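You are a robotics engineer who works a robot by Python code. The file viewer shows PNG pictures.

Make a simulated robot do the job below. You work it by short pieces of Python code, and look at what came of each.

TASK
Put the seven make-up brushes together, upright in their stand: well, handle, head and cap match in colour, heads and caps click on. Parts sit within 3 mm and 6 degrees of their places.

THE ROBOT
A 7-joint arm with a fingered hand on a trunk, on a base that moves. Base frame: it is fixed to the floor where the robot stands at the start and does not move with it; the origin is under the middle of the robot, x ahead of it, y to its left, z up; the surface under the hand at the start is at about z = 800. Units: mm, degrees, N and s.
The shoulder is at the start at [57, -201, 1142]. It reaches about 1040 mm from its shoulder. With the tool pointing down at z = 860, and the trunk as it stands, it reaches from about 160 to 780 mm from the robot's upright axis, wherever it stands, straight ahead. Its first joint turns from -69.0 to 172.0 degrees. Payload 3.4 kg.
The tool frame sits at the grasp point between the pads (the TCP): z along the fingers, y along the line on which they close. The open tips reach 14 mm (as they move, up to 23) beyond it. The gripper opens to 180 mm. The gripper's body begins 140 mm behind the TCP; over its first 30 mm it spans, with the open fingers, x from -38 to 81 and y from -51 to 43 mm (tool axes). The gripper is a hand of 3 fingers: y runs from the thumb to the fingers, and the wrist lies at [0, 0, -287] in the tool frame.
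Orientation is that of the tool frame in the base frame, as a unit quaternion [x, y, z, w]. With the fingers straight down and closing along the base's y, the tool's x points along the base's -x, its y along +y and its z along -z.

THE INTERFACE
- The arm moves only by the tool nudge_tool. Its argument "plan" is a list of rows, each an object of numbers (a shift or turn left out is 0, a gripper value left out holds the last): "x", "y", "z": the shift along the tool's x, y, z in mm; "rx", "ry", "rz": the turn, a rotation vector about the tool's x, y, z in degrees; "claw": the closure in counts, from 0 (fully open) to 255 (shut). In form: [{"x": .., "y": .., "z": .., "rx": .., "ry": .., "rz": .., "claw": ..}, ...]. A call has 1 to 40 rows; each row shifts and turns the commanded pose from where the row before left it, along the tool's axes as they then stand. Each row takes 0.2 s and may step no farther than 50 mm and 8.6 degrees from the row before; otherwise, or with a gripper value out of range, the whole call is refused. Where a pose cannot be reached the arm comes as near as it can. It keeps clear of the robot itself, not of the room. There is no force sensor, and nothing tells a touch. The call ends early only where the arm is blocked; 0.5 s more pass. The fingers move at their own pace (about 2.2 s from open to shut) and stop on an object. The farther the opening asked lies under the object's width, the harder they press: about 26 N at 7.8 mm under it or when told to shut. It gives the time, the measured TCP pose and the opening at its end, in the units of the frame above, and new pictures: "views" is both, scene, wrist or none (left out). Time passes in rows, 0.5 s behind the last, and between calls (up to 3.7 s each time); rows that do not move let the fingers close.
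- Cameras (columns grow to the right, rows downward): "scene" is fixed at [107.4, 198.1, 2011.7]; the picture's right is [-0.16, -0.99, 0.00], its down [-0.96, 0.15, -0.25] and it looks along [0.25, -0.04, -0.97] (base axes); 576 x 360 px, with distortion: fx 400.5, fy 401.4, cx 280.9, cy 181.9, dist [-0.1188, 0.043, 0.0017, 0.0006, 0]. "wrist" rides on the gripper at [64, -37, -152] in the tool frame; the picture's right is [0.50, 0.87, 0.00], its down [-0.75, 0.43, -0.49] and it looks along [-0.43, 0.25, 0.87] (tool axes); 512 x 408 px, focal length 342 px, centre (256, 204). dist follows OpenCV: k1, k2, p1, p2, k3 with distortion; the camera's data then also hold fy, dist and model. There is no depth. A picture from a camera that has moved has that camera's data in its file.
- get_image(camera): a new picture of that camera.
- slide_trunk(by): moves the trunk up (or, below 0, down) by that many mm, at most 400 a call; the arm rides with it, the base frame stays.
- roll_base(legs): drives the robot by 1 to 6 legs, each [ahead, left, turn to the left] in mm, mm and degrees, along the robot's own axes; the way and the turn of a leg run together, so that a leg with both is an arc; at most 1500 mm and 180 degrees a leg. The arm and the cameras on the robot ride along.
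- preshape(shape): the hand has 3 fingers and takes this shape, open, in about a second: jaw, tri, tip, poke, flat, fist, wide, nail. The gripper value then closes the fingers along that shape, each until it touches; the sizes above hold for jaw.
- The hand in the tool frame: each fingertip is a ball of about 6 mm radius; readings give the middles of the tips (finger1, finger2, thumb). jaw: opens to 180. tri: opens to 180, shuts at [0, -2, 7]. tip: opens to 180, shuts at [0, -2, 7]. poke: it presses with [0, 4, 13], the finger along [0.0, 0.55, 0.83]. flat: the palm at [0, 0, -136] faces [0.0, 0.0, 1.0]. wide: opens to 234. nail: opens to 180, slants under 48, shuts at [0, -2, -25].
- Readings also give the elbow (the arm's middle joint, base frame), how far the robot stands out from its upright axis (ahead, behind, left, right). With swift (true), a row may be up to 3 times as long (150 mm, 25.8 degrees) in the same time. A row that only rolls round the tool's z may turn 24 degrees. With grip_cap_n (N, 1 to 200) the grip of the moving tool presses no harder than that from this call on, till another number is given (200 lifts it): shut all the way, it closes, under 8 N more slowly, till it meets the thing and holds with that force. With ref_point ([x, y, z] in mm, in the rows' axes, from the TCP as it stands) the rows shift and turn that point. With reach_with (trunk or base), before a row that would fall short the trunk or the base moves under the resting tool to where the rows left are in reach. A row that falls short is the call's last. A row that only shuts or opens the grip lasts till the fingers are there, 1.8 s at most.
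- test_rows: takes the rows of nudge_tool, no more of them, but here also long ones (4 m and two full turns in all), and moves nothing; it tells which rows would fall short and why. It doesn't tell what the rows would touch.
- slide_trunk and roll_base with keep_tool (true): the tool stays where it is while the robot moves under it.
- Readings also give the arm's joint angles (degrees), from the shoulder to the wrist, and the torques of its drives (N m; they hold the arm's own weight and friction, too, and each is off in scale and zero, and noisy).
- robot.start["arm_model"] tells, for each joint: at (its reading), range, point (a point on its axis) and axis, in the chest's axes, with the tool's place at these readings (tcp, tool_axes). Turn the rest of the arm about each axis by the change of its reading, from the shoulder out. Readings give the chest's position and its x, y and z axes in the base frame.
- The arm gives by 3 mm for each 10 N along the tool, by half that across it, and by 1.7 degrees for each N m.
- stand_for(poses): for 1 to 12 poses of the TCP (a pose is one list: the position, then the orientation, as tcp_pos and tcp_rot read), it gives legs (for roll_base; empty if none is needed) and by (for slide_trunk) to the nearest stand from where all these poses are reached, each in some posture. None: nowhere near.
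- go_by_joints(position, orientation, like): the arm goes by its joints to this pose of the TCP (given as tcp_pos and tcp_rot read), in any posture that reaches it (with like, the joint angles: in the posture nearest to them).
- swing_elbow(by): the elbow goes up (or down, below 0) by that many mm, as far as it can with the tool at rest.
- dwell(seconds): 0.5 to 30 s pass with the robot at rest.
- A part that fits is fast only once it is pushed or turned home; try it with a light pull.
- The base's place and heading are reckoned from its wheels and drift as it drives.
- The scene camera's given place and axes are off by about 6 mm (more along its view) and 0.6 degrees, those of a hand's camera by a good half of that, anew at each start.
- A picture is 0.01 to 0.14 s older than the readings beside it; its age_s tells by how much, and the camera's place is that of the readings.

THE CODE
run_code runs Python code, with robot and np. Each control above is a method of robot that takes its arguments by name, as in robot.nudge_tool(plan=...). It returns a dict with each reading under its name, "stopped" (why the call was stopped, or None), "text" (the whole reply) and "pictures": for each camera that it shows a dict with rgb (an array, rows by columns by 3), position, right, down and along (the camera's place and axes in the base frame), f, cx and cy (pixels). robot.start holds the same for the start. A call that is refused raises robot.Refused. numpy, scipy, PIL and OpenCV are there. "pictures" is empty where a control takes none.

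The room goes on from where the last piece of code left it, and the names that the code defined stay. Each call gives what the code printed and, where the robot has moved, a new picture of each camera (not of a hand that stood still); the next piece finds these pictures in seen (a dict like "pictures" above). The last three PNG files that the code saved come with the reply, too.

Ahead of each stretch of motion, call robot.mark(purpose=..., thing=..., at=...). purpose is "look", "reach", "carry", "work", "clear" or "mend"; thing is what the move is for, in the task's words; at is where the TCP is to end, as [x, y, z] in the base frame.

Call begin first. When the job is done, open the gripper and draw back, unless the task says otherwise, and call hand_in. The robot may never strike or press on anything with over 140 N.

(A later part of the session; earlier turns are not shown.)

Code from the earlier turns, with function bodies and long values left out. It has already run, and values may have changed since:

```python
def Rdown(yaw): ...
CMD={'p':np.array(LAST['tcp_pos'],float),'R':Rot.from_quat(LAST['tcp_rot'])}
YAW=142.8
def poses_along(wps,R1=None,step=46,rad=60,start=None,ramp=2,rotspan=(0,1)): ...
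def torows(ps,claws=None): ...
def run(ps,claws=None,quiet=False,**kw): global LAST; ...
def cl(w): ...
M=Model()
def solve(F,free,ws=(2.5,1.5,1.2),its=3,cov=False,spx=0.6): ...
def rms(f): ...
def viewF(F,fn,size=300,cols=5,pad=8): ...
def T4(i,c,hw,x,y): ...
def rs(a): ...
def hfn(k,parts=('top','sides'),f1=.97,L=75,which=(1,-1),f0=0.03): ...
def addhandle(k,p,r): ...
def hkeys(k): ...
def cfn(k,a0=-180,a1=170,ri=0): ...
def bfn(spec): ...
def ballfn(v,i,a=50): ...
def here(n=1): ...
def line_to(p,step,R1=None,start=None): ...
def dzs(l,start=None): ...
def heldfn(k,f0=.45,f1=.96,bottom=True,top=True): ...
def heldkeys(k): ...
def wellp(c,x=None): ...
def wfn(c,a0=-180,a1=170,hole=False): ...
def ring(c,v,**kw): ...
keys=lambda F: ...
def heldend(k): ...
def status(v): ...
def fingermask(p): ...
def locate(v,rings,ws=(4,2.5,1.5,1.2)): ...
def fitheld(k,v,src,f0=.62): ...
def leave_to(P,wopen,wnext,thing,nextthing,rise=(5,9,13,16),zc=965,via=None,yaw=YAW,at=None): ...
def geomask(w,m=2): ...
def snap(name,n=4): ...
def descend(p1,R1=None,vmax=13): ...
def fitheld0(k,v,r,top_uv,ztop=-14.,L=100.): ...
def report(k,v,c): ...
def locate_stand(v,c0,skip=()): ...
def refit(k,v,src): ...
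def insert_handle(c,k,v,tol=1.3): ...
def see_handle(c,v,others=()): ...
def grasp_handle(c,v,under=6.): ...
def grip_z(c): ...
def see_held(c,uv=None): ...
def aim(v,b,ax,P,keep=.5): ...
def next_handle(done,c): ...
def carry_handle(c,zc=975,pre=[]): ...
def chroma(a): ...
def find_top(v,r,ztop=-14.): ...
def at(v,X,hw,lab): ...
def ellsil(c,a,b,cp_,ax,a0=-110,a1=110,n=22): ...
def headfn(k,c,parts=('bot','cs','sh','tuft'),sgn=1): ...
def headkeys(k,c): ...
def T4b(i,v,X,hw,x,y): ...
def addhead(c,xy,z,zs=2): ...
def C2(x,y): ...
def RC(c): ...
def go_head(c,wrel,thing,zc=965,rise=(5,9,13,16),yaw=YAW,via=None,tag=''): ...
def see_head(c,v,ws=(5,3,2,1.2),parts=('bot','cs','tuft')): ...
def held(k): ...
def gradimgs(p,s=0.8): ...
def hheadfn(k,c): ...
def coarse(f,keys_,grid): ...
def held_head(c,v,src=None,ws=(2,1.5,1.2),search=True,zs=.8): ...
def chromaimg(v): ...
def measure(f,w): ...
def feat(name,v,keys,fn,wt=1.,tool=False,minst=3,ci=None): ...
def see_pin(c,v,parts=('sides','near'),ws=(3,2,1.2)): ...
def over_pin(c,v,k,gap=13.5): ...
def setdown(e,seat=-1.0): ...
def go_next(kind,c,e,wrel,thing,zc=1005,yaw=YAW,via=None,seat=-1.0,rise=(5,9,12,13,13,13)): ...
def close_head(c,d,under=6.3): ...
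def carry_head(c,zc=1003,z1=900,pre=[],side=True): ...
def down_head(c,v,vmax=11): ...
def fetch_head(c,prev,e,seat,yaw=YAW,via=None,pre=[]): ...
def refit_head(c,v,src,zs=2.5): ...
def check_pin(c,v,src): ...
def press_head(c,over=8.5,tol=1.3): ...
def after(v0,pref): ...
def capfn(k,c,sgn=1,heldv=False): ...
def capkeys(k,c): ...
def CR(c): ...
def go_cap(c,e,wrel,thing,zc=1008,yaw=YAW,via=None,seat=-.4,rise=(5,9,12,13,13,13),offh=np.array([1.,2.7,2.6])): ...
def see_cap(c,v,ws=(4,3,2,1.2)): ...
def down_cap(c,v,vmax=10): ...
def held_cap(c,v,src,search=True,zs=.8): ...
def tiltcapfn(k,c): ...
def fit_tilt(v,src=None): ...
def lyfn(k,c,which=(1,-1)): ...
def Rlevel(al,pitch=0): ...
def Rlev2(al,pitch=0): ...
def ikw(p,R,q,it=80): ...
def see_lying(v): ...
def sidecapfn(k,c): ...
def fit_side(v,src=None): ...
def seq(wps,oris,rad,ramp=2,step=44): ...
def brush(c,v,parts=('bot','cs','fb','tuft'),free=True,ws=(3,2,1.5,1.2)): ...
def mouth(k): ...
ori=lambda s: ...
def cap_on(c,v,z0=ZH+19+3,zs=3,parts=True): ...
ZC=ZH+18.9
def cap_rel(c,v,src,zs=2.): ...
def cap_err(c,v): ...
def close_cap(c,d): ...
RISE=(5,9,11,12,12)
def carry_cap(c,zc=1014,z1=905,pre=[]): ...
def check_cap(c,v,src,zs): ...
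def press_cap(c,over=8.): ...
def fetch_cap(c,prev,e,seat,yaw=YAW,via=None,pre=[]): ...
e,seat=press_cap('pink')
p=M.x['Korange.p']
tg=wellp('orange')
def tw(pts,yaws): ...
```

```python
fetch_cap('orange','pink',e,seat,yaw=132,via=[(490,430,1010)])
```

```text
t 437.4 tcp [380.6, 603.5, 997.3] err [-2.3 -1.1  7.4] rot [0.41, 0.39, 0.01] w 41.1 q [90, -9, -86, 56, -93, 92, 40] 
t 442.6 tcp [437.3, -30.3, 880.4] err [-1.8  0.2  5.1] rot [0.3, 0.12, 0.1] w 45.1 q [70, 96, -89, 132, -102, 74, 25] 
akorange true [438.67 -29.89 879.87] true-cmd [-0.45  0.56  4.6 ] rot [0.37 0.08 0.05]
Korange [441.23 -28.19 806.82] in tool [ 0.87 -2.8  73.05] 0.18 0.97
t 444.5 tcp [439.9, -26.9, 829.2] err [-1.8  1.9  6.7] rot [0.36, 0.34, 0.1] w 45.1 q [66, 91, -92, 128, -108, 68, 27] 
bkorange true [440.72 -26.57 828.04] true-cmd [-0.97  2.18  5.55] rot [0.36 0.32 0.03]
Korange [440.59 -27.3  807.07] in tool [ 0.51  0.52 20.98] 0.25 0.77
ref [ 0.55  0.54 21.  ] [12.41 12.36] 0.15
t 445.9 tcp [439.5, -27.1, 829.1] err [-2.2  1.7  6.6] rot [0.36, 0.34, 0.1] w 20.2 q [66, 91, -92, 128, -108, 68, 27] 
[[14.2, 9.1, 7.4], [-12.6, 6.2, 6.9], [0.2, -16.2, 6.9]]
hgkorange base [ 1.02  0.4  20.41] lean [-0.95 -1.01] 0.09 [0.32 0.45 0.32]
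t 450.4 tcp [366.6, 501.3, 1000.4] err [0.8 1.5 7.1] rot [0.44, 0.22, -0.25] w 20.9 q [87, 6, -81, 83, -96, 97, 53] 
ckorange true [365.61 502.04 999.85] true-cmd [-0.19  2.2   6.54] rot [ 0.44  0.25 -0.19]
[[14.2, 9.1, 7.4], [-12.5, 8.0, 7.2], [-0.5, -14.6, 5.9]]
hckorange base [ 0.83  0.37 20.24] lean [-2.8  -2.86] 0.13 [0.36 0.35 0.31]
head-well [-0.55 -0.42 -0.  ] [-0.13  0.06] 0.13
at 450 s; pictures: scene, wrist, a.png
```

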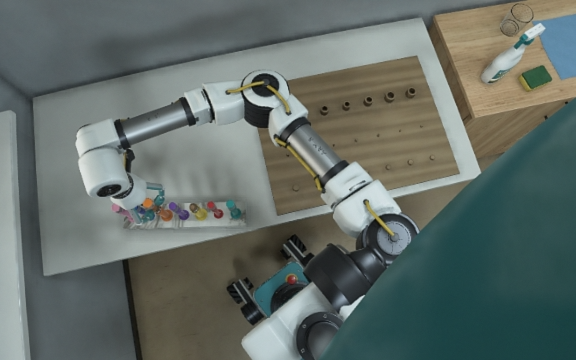

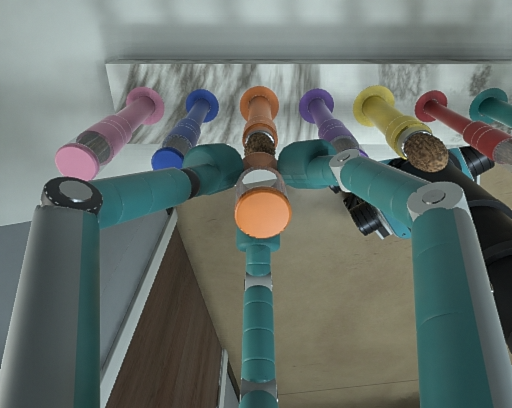

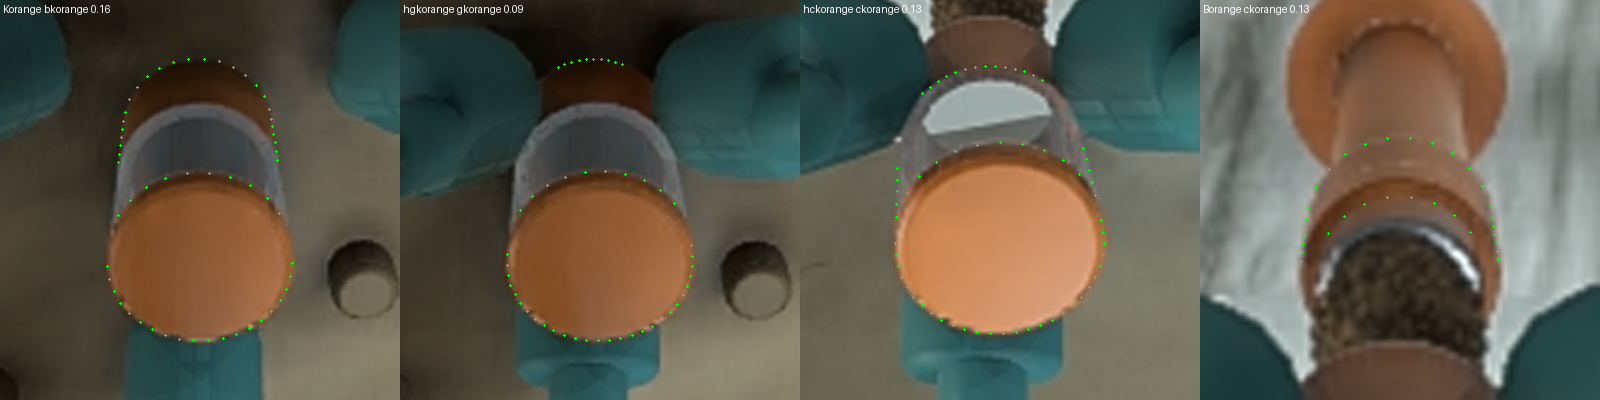

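```python
e,seat=press_cap('orange')
print(e,seat)
```

```text
t 452.2 tcp [364.6, 502.1, 962.2] err [-1.6  2.2  7.4] rot [0.35, -0.02, -0.14] w 20.4 q [85, 4, -84, 80, -98, 97, 52] 
hikorange base [ 1.04  0.21 20.32] lean [-2.31 -2.29] 0.13 [0.33 0.32 0.33]
ikorange base-seat [-1.08 -0.31 12.93] tilt% [ 0.44 -0.91] true-cmd [-0.78  2.26  6.87]
t 454.7 tcp [364.9, 502.3, 946.8] err [-1.7  2.5 13.7] rot [0.5, 0.05, -0.25] w 21.3 q [84, 4, -85, 80, -99, 95, 52] 
hpkorange base [ 0.91  0.6  18.46] lean [-3.69 -1.84] 0.12 [0.27 0.29 0.37]
pkorange base-seat [-0.76  0.21 -0.85] tilt% [-0.93 -0.01] true-cmd [-0.51  2.95 12.96]
deflection 6.1 torques [-5.3   0.46 -4.84 -1.88 -1.06 -0.2  -0.14] [[13.2, 9.0, 6.4], [-12.0, 7.9, 7.3], [-0.2, -14.5, 6.5]]
t 456.3 tcp [366.5, 500.8, 955.3] err [-0.6  1.1  5.6] rot [0.35, -0.02, -0.25] w 21.2 q [84, 4, -84, 80, -98, 96, 52] 
hukorange base [ 0.77  0.63 19.66] lean [-4.57 -2.03] 0.13 [0.28 0.3  0.38]
ukorange base-seat [ 0.21 -1.17  7.63] tilt% [-1.5   0.36] true-cmd [0.11 1.74 6.05]
[ 0.21 -1.17  7.63] -0.8456005694152964
at 456 s; pictures: scene, wrist, a.png
```

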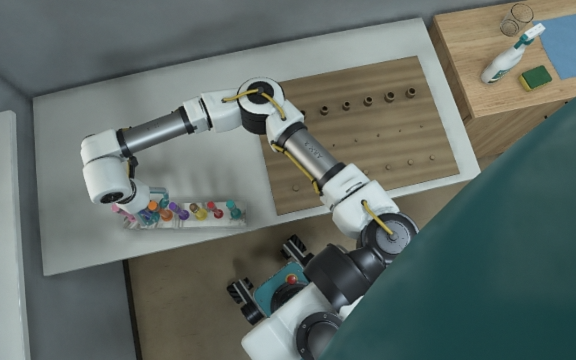

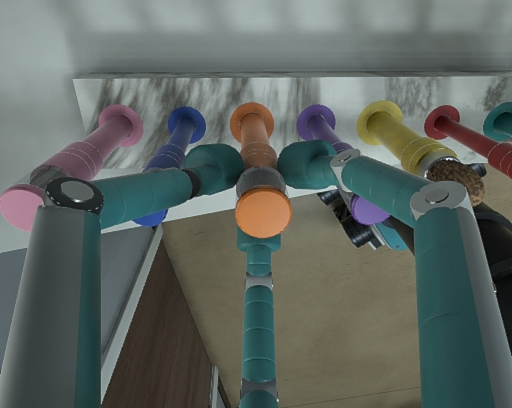

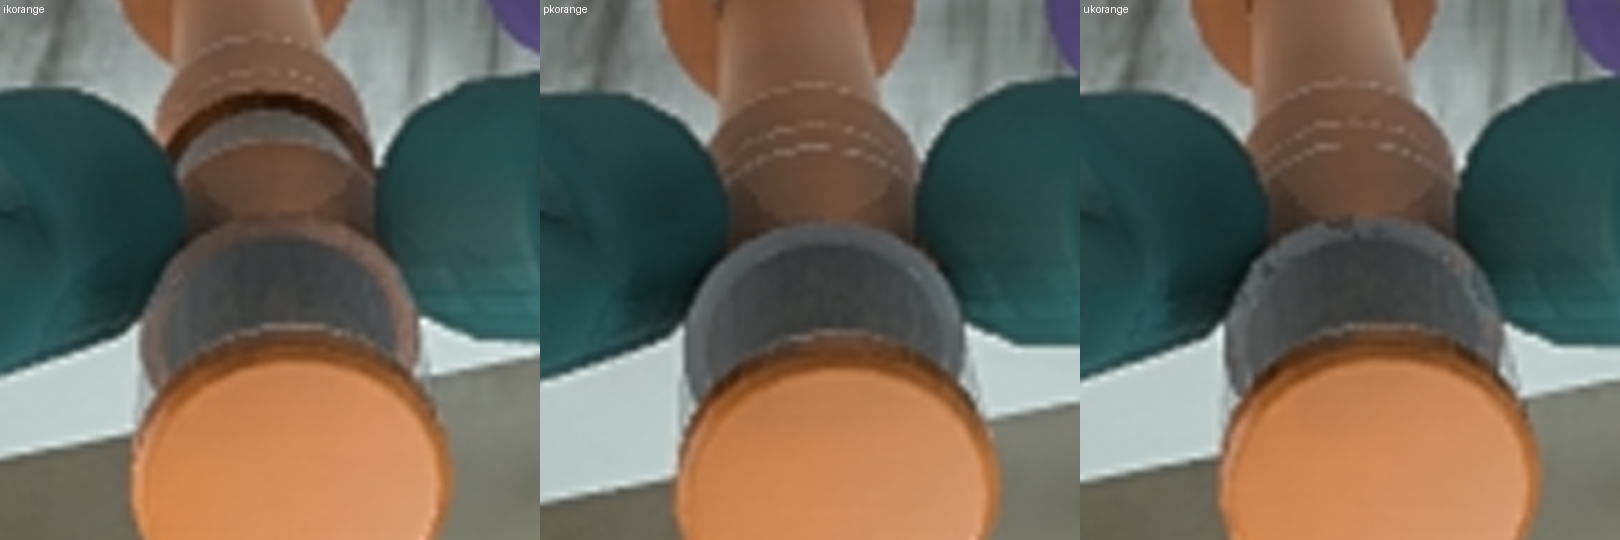

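```python
fetch_cap('yellow','orange',e,seat,via=[(480,380,1010)])
```

```text
t 460.1 tcp [365.9, 501.0, 996.7] err [-1.   0.4  6.8] rot [0.35, -0.02, -0.25] w 44.7 q [87, 4, -82, 80, -95, 99, 52] 
t 464.1 tcp [573.5, 117.6, 880.3] err [-1.5  0.6  5.1] rot [0.4, 0.11, -0.14] w 48.4 q [71, 66, -80, 105, -100, 84, 15] 
akyellow true [573.26 117.98 879.13] true-cmd [-1.72  0.95  3.96] rot [ 0.4   0.09 -0.09]
Kyellow [576.28 119.68 806.96] in tool [ 1.77 -2.85 72.18] 0.23 0.91
t 466.0 tcp [577.0, 120.1, 830.0] err [-0.8  1.3  6.8] rot [0.22, 0.27, -0.14] w 48.4 q [70, 63, -85, 101, -102, 78, 15] 
bkyellow true [576.86 120.35 829.44] true-cmd [-0.91  1.52  6.28] rot [ 0.28  0.26 -0.14]
Kyellow [576.54 119.43 807.9 ] in tool [ 0.32  0.86 21.55] 0.25 0.76
ref [ 0.27  0.93 21.56] [12.88 13.07] 0.1
t 467.6 tcp [577.1, 120.0, 829.9] err [-0.7  1.2  6.7] rot [0.22, 0.27, -0.14] w 21.6 q [70, 63, -85, 101, -102, 78, 15] 
[[17.3, 9.4, 5.6], [-13.9, 8.6, 6.8], [-0.5, -13.6, 7.1]]
hgkyellow base [ 3.63  1.14 21.41] lean [ 5.25 -7.39] 0.21 [0.69 0.62 0.39]
t 471.1 tcp [348.9, 398.0, 1000.3] err [-2.3 -0.9  6. ] rot [0.29, 0.14, -0.25] w 21.2 q [85, 18, -81, 104, -94, 98, 62] 
ckyellow true [349.45 398.53 999.47] true-cmd [-1.7  -0.37  5.16] rot [ 0.32  0.15 -0.13]
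[[17.2, 10.4, 7.1], [-12.7, 8.0, 7.2], [-0.2, -12.5, 5.7]]
hckyellow base [ 2.07  3.28 21.33] lean [-1.82 -2.59] 0.11 [0.3  0.31 0.3 ]
head-well [-0.48  0.18  0.02] [-0.05  0.05] 0.13
at 471 s; pictures: scene, wrist, a.png
```

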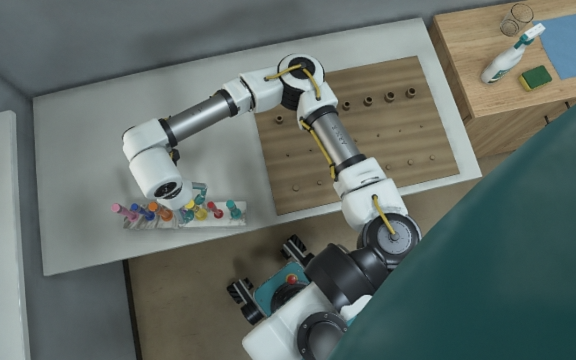

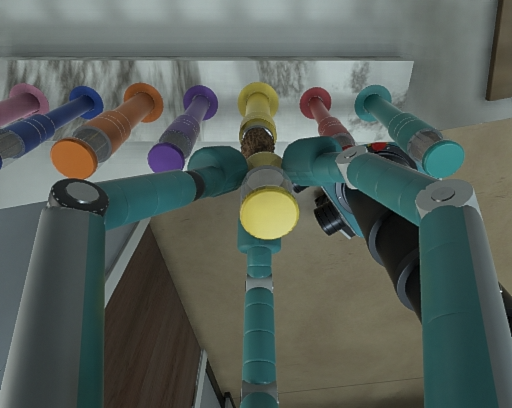

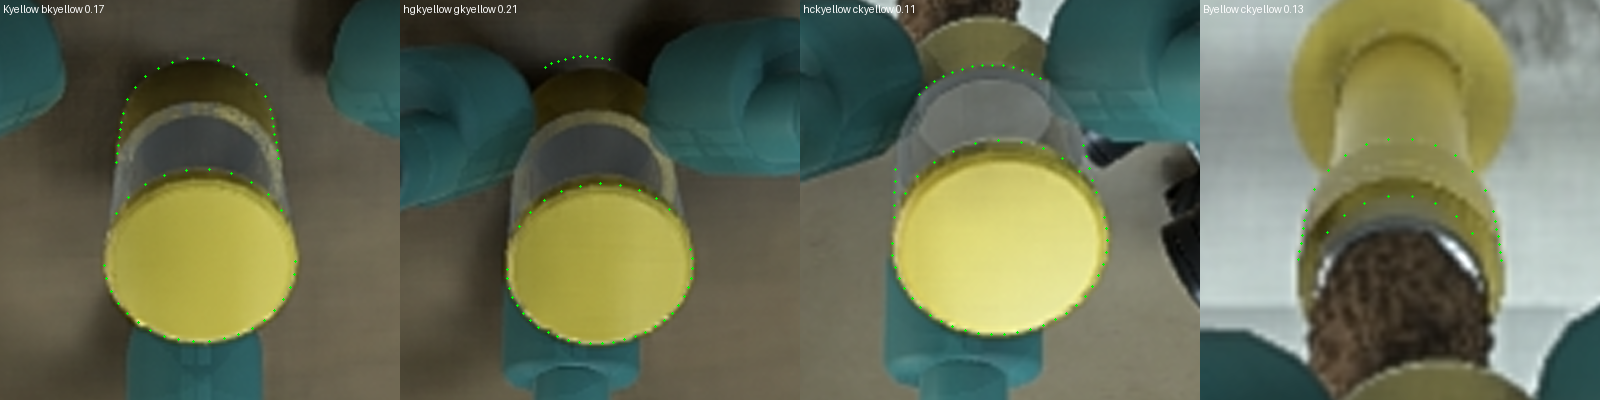

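```python
e,seat=press_cap('yellow')
print(e,seat)
```

```text
t 473.4 tcp [353.2, 403.0, 963.4] err [-2.2  0.7  6.5] rot [0.6, 0.22, -0.25] w 20.3 q [83, 17, -84, 101, -96, 97, 60] 
hikyellow base [ 1.9   3.5  21.26] lean [-1.61  0.39] 0.12 [0.31 0.37 0.32]
ikyellow base-seat [-0.77  1.75 13.68] tilt% [-1.74 -2.12] true-cmd [-1.15  1.62  6.38]
t 475.8 tcp [353.8, 401.3, 947.8] err [-1.8  0.3 13.3] rot [0.68, 0.08, 0.0] w 22.6 q [82, 17, -84, 101, -98, 96, 59] 
hpkyellow base [ 1.87  3.3  18.89] lean [-2.56 -1.38] 0.12 [0.3  0.31 0.36]
pkyellow base-seat [-0.93  0.65 -0.15] tilt% [-1.27  0.06] true-cmd [-1.67  1.57 12.67]
deflection 6.3 torques [-5.4  -0.73 -5.04 -0.59 -0.91 -0.17  0.01] [[17.0, 9.8, 5.9], [-12.7, 7.7, 6.0], [-0.2, -13.1, 6.5]]
t 477.0 tcp [354.1, 401.8, 957.7] err [-2.1  1.2  6.4] rot [0.46, 0.15, -0.14] w 22.3 q [83, 17, -84, 101, -97, 97, 60] 
hukyellow base [ 1.95  3.27 20.5 ] lean [-2.19 -1.16] 0.13 [0.29 0.32 0.37]
ukyellow base-seat [0.27 0.12 8.54] tilt% [-1.14 -0.61] true-cmd [-1.1   1.55  6.17]
[0.27 0.12 8.54] -0.1473889440169387
at 477 s; pictures: scene, wrist, a.png
```

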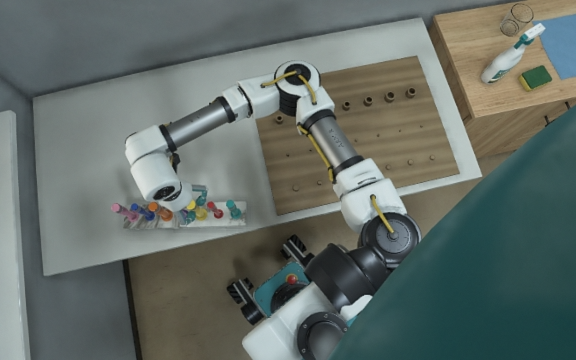

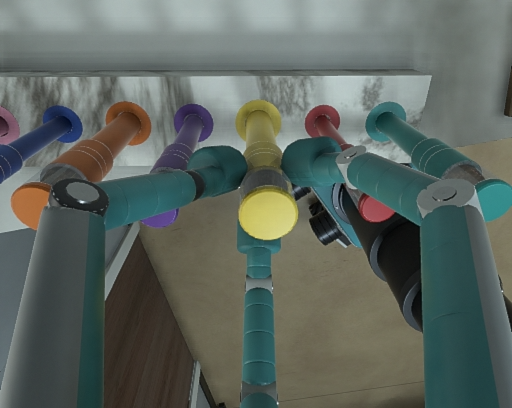

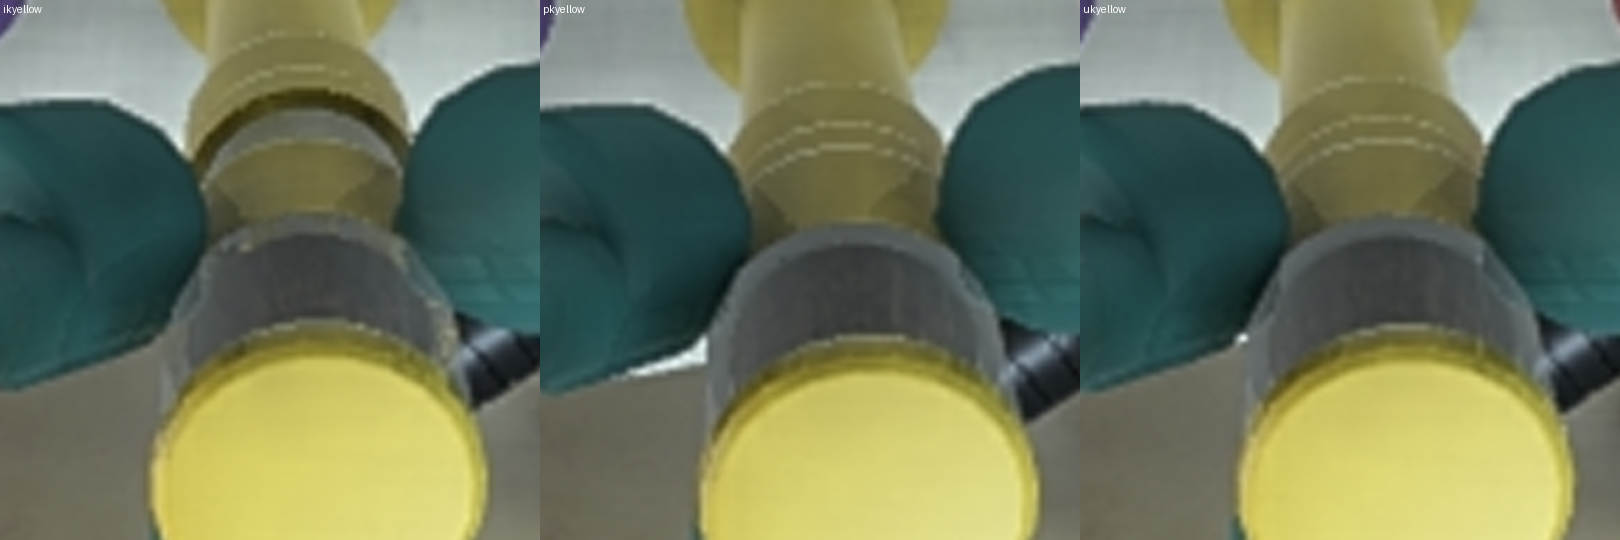

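```python
run(setdown(e,min(seat,0)-.3),quiet=True)
END=np.array([425,449,1050.])
ps=here()+dzs(RISE)
ps2=poses_along([np.r_[CMD['p'][:2],1030],END],Rdown(YAW),start=ps[-1],rad=[30],step=30)
t=robot.test_rows(plan=torows(ps+ps2))['text'];print(t);assert t.startswith('every row')
robot.mark(purpose='clear',thing='yellow cap',at=END.round().tolist())
run(ps,{0:cl(2*CR('yellow')+19)});snap('ryellowcap')
print([p[0].round() for p in ps2])
run(ps2+[ps2[-1]]*2,{2:0});snap('final')
```

```text
every row is in reach
fingertips at the last pose, as now bent (base frame): [[431.0, 431.0, 1051.0], [408.0, 451.0, 1051.0], [432.0, 460.0, 1051.0]]
t 480.6 tcp [353.2, 401.3, 998.0] err [-2.8  0.8  6.7] rot [0.46, 0.15, -0.14] w 43.3 q [86, 17, -81, 101, -94, 100, 60] 
[array([ 356.,  401., 1001.]), array([ 360.,  403., 1020.]), array([ 378.,  416., 1036.]), array([ 402.,  433., 1043.]), array([ 417.,  444., 1048.]), array([ 425.,  449., 1050.])]
t 482.7 tcp [423.2, 449.2, 1056.9] err [-1.8  0.2  6.9] rot [0.18, 0.18, -0.14] w 177.5 q [92, 15, -80, 86, -90, 100, 48]
at 483 s; pictures: scene, wrist
```

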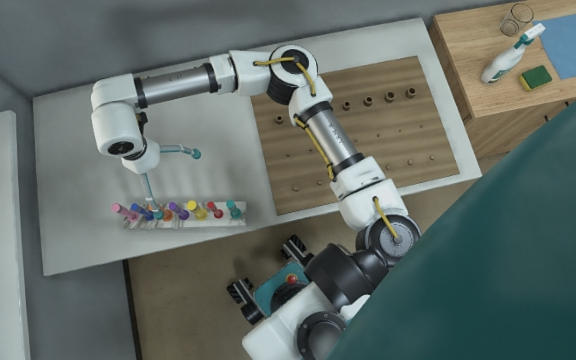

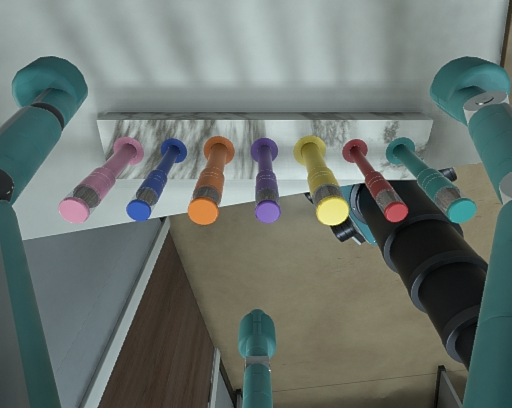

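```python
v='final';locate_stand(v,'purple');status(v)
fs=[]
for c in ['pink','blue','orange','purple','yellow','red','teal']:
    try: fs.append(cap_on(c,v,z0=ZC,zs=3))
    except Exception as ex: print(c,'fit failed',ex)
viewF(fs,'a.png',380,4,pad=18)
from PIL import Image
im=Image.fromarray(seen['wrist']['rgb']).crop((45,120,495,240)).resize((1800,480),Image.LANCZOS);im.save('b.png')
```

```text
final true [ 423.84  449.4  1056.38] true-cmd [-1.16  0.4   6.38] rot [ 0.18  0.19 -0.21]
Opink base-seat [ 0.07  0.39 -1.62] lean [ 0.37 -0.26] 0.15 [0.56 0.75 1.06]
Oblue base-seat [ 0.26 -0.29 -1.25] lean [-0.45  0.5 ] 0.14 [0.65 0.58 1.27]
Oorange base-seat [-0.1  -0.29 -1.68] lean [-1.37  0.57] 0.15 [0.63 0.33 1.16]
Opurple base-seat [-0.18 -0.39 -0.57] lean [-1.01  0.01] 0.12 [0.71 0.17 1.3 ]
Oyellow base-seat [ 1.54 -0.23  0.77] lean [-1.07 -0.25] 0.21 [0.69 0.27 1.12]
Ored base-seat [-0.15  0.36  0.29] lean [0.07 0.6 ] 0.29 [0.78 0.5  1.3 ]
Oteal base-seat [ 0.37 -0.18 -0.63] lean [-0.08  0.01] 0.17 [0.73 0.65 1.07]
at 483 s; pictures: a.png, b.png
```

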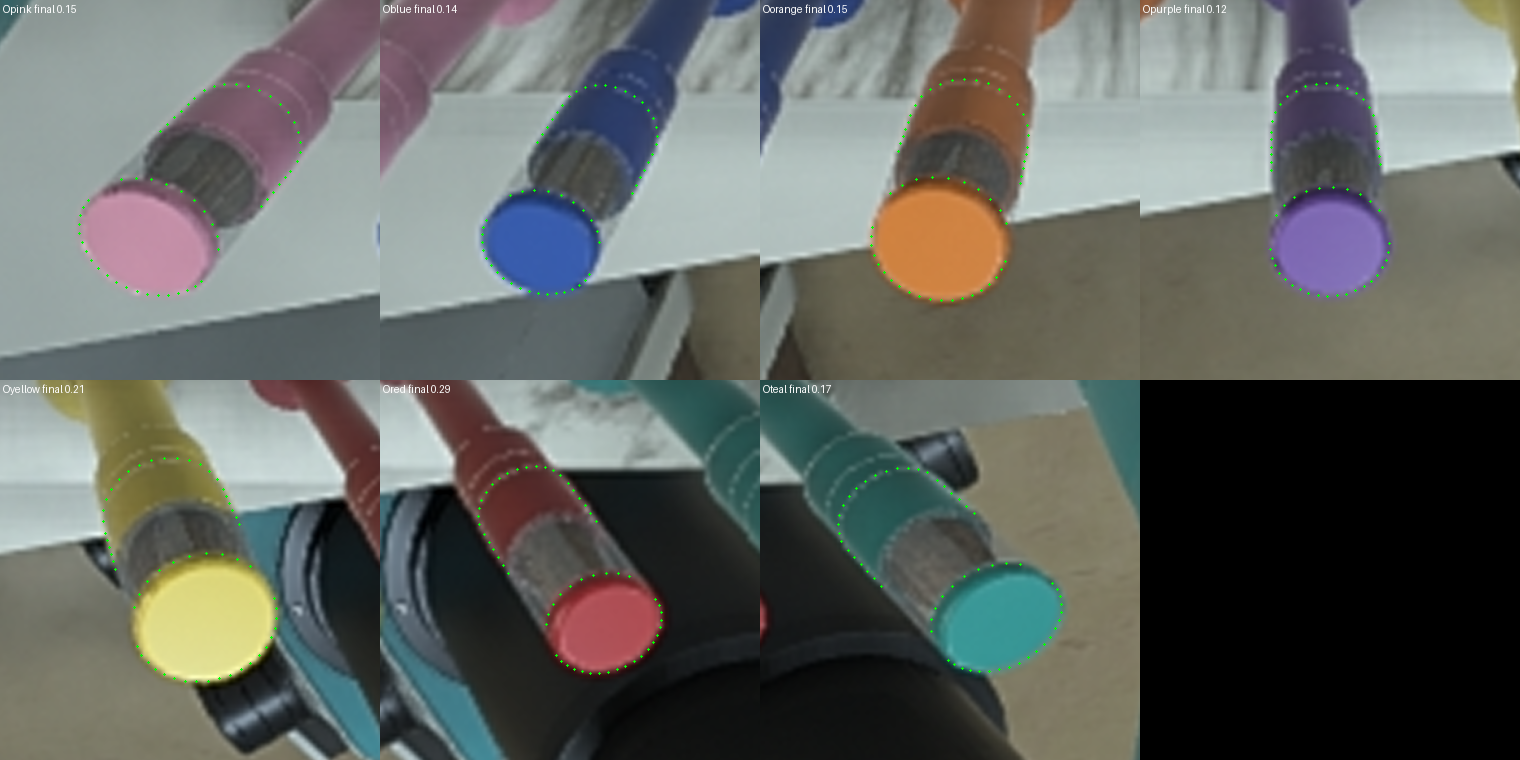

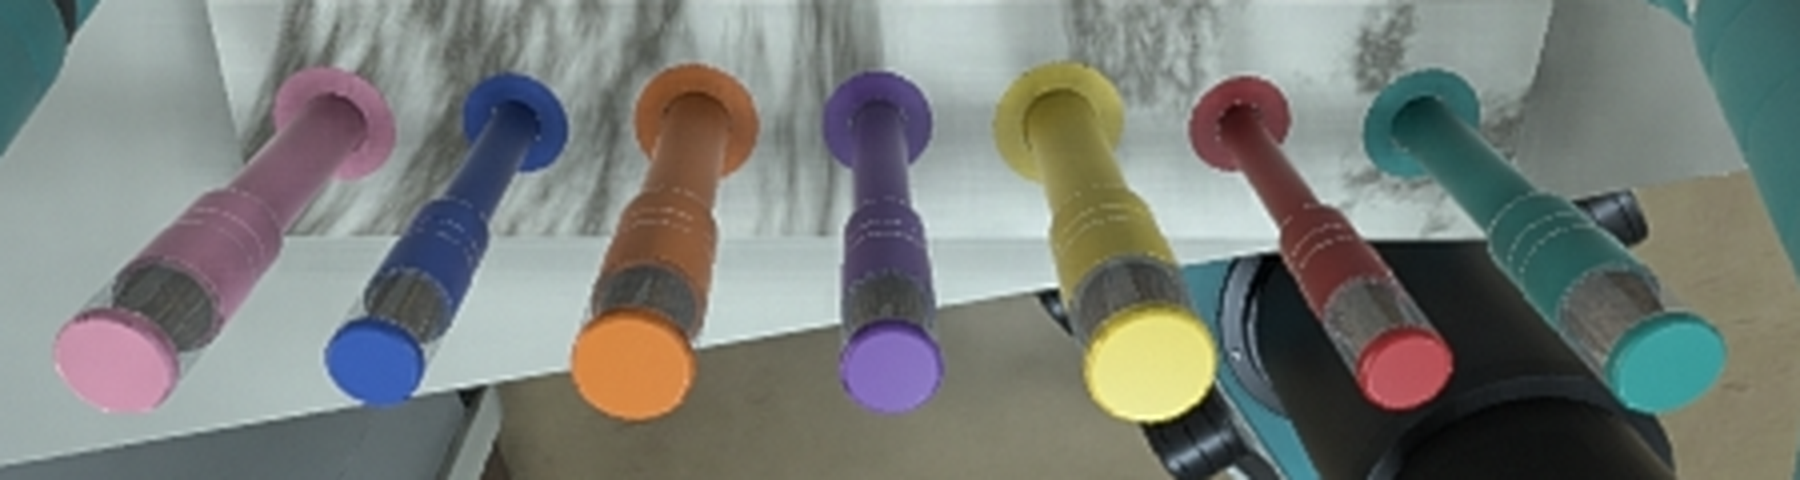

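```python
v='ryellowcap';locate_stand(v,'yellow');f=cap_on('yellow',v,z0=ZC,zs=3);viewF([f],'a.png',600,1,pad=30)
s=robot.get_image(camera='scene')['pictures']['scene']['rgb']
s0=robot.start['pictures']['scene']['rgb']
Image.fromarray(np.hstack([s0,s])).resize((1728,540),Image.LANCZOS).save('b.png')
```

```text
Oyellow base-seat [ 1.21 -0.57  0.8 ] lean [-0.67 -0.1 ] 0.12 [0.39 0.12 0.72]
at 483 s; pictures: a.png, b.png
```

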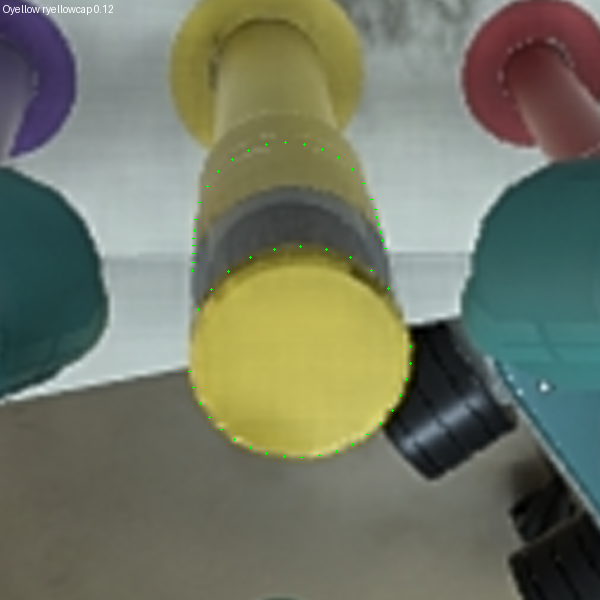

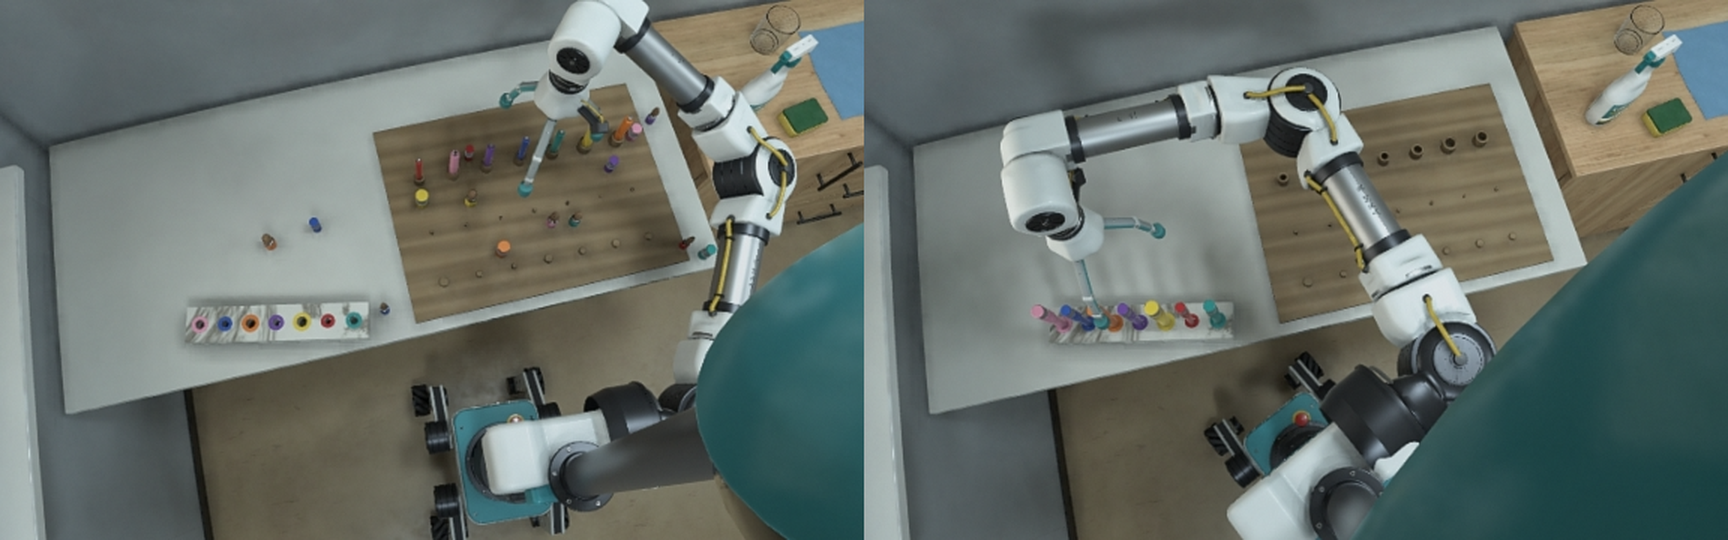

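Request:
hand_in()

```text
Handed in.
```

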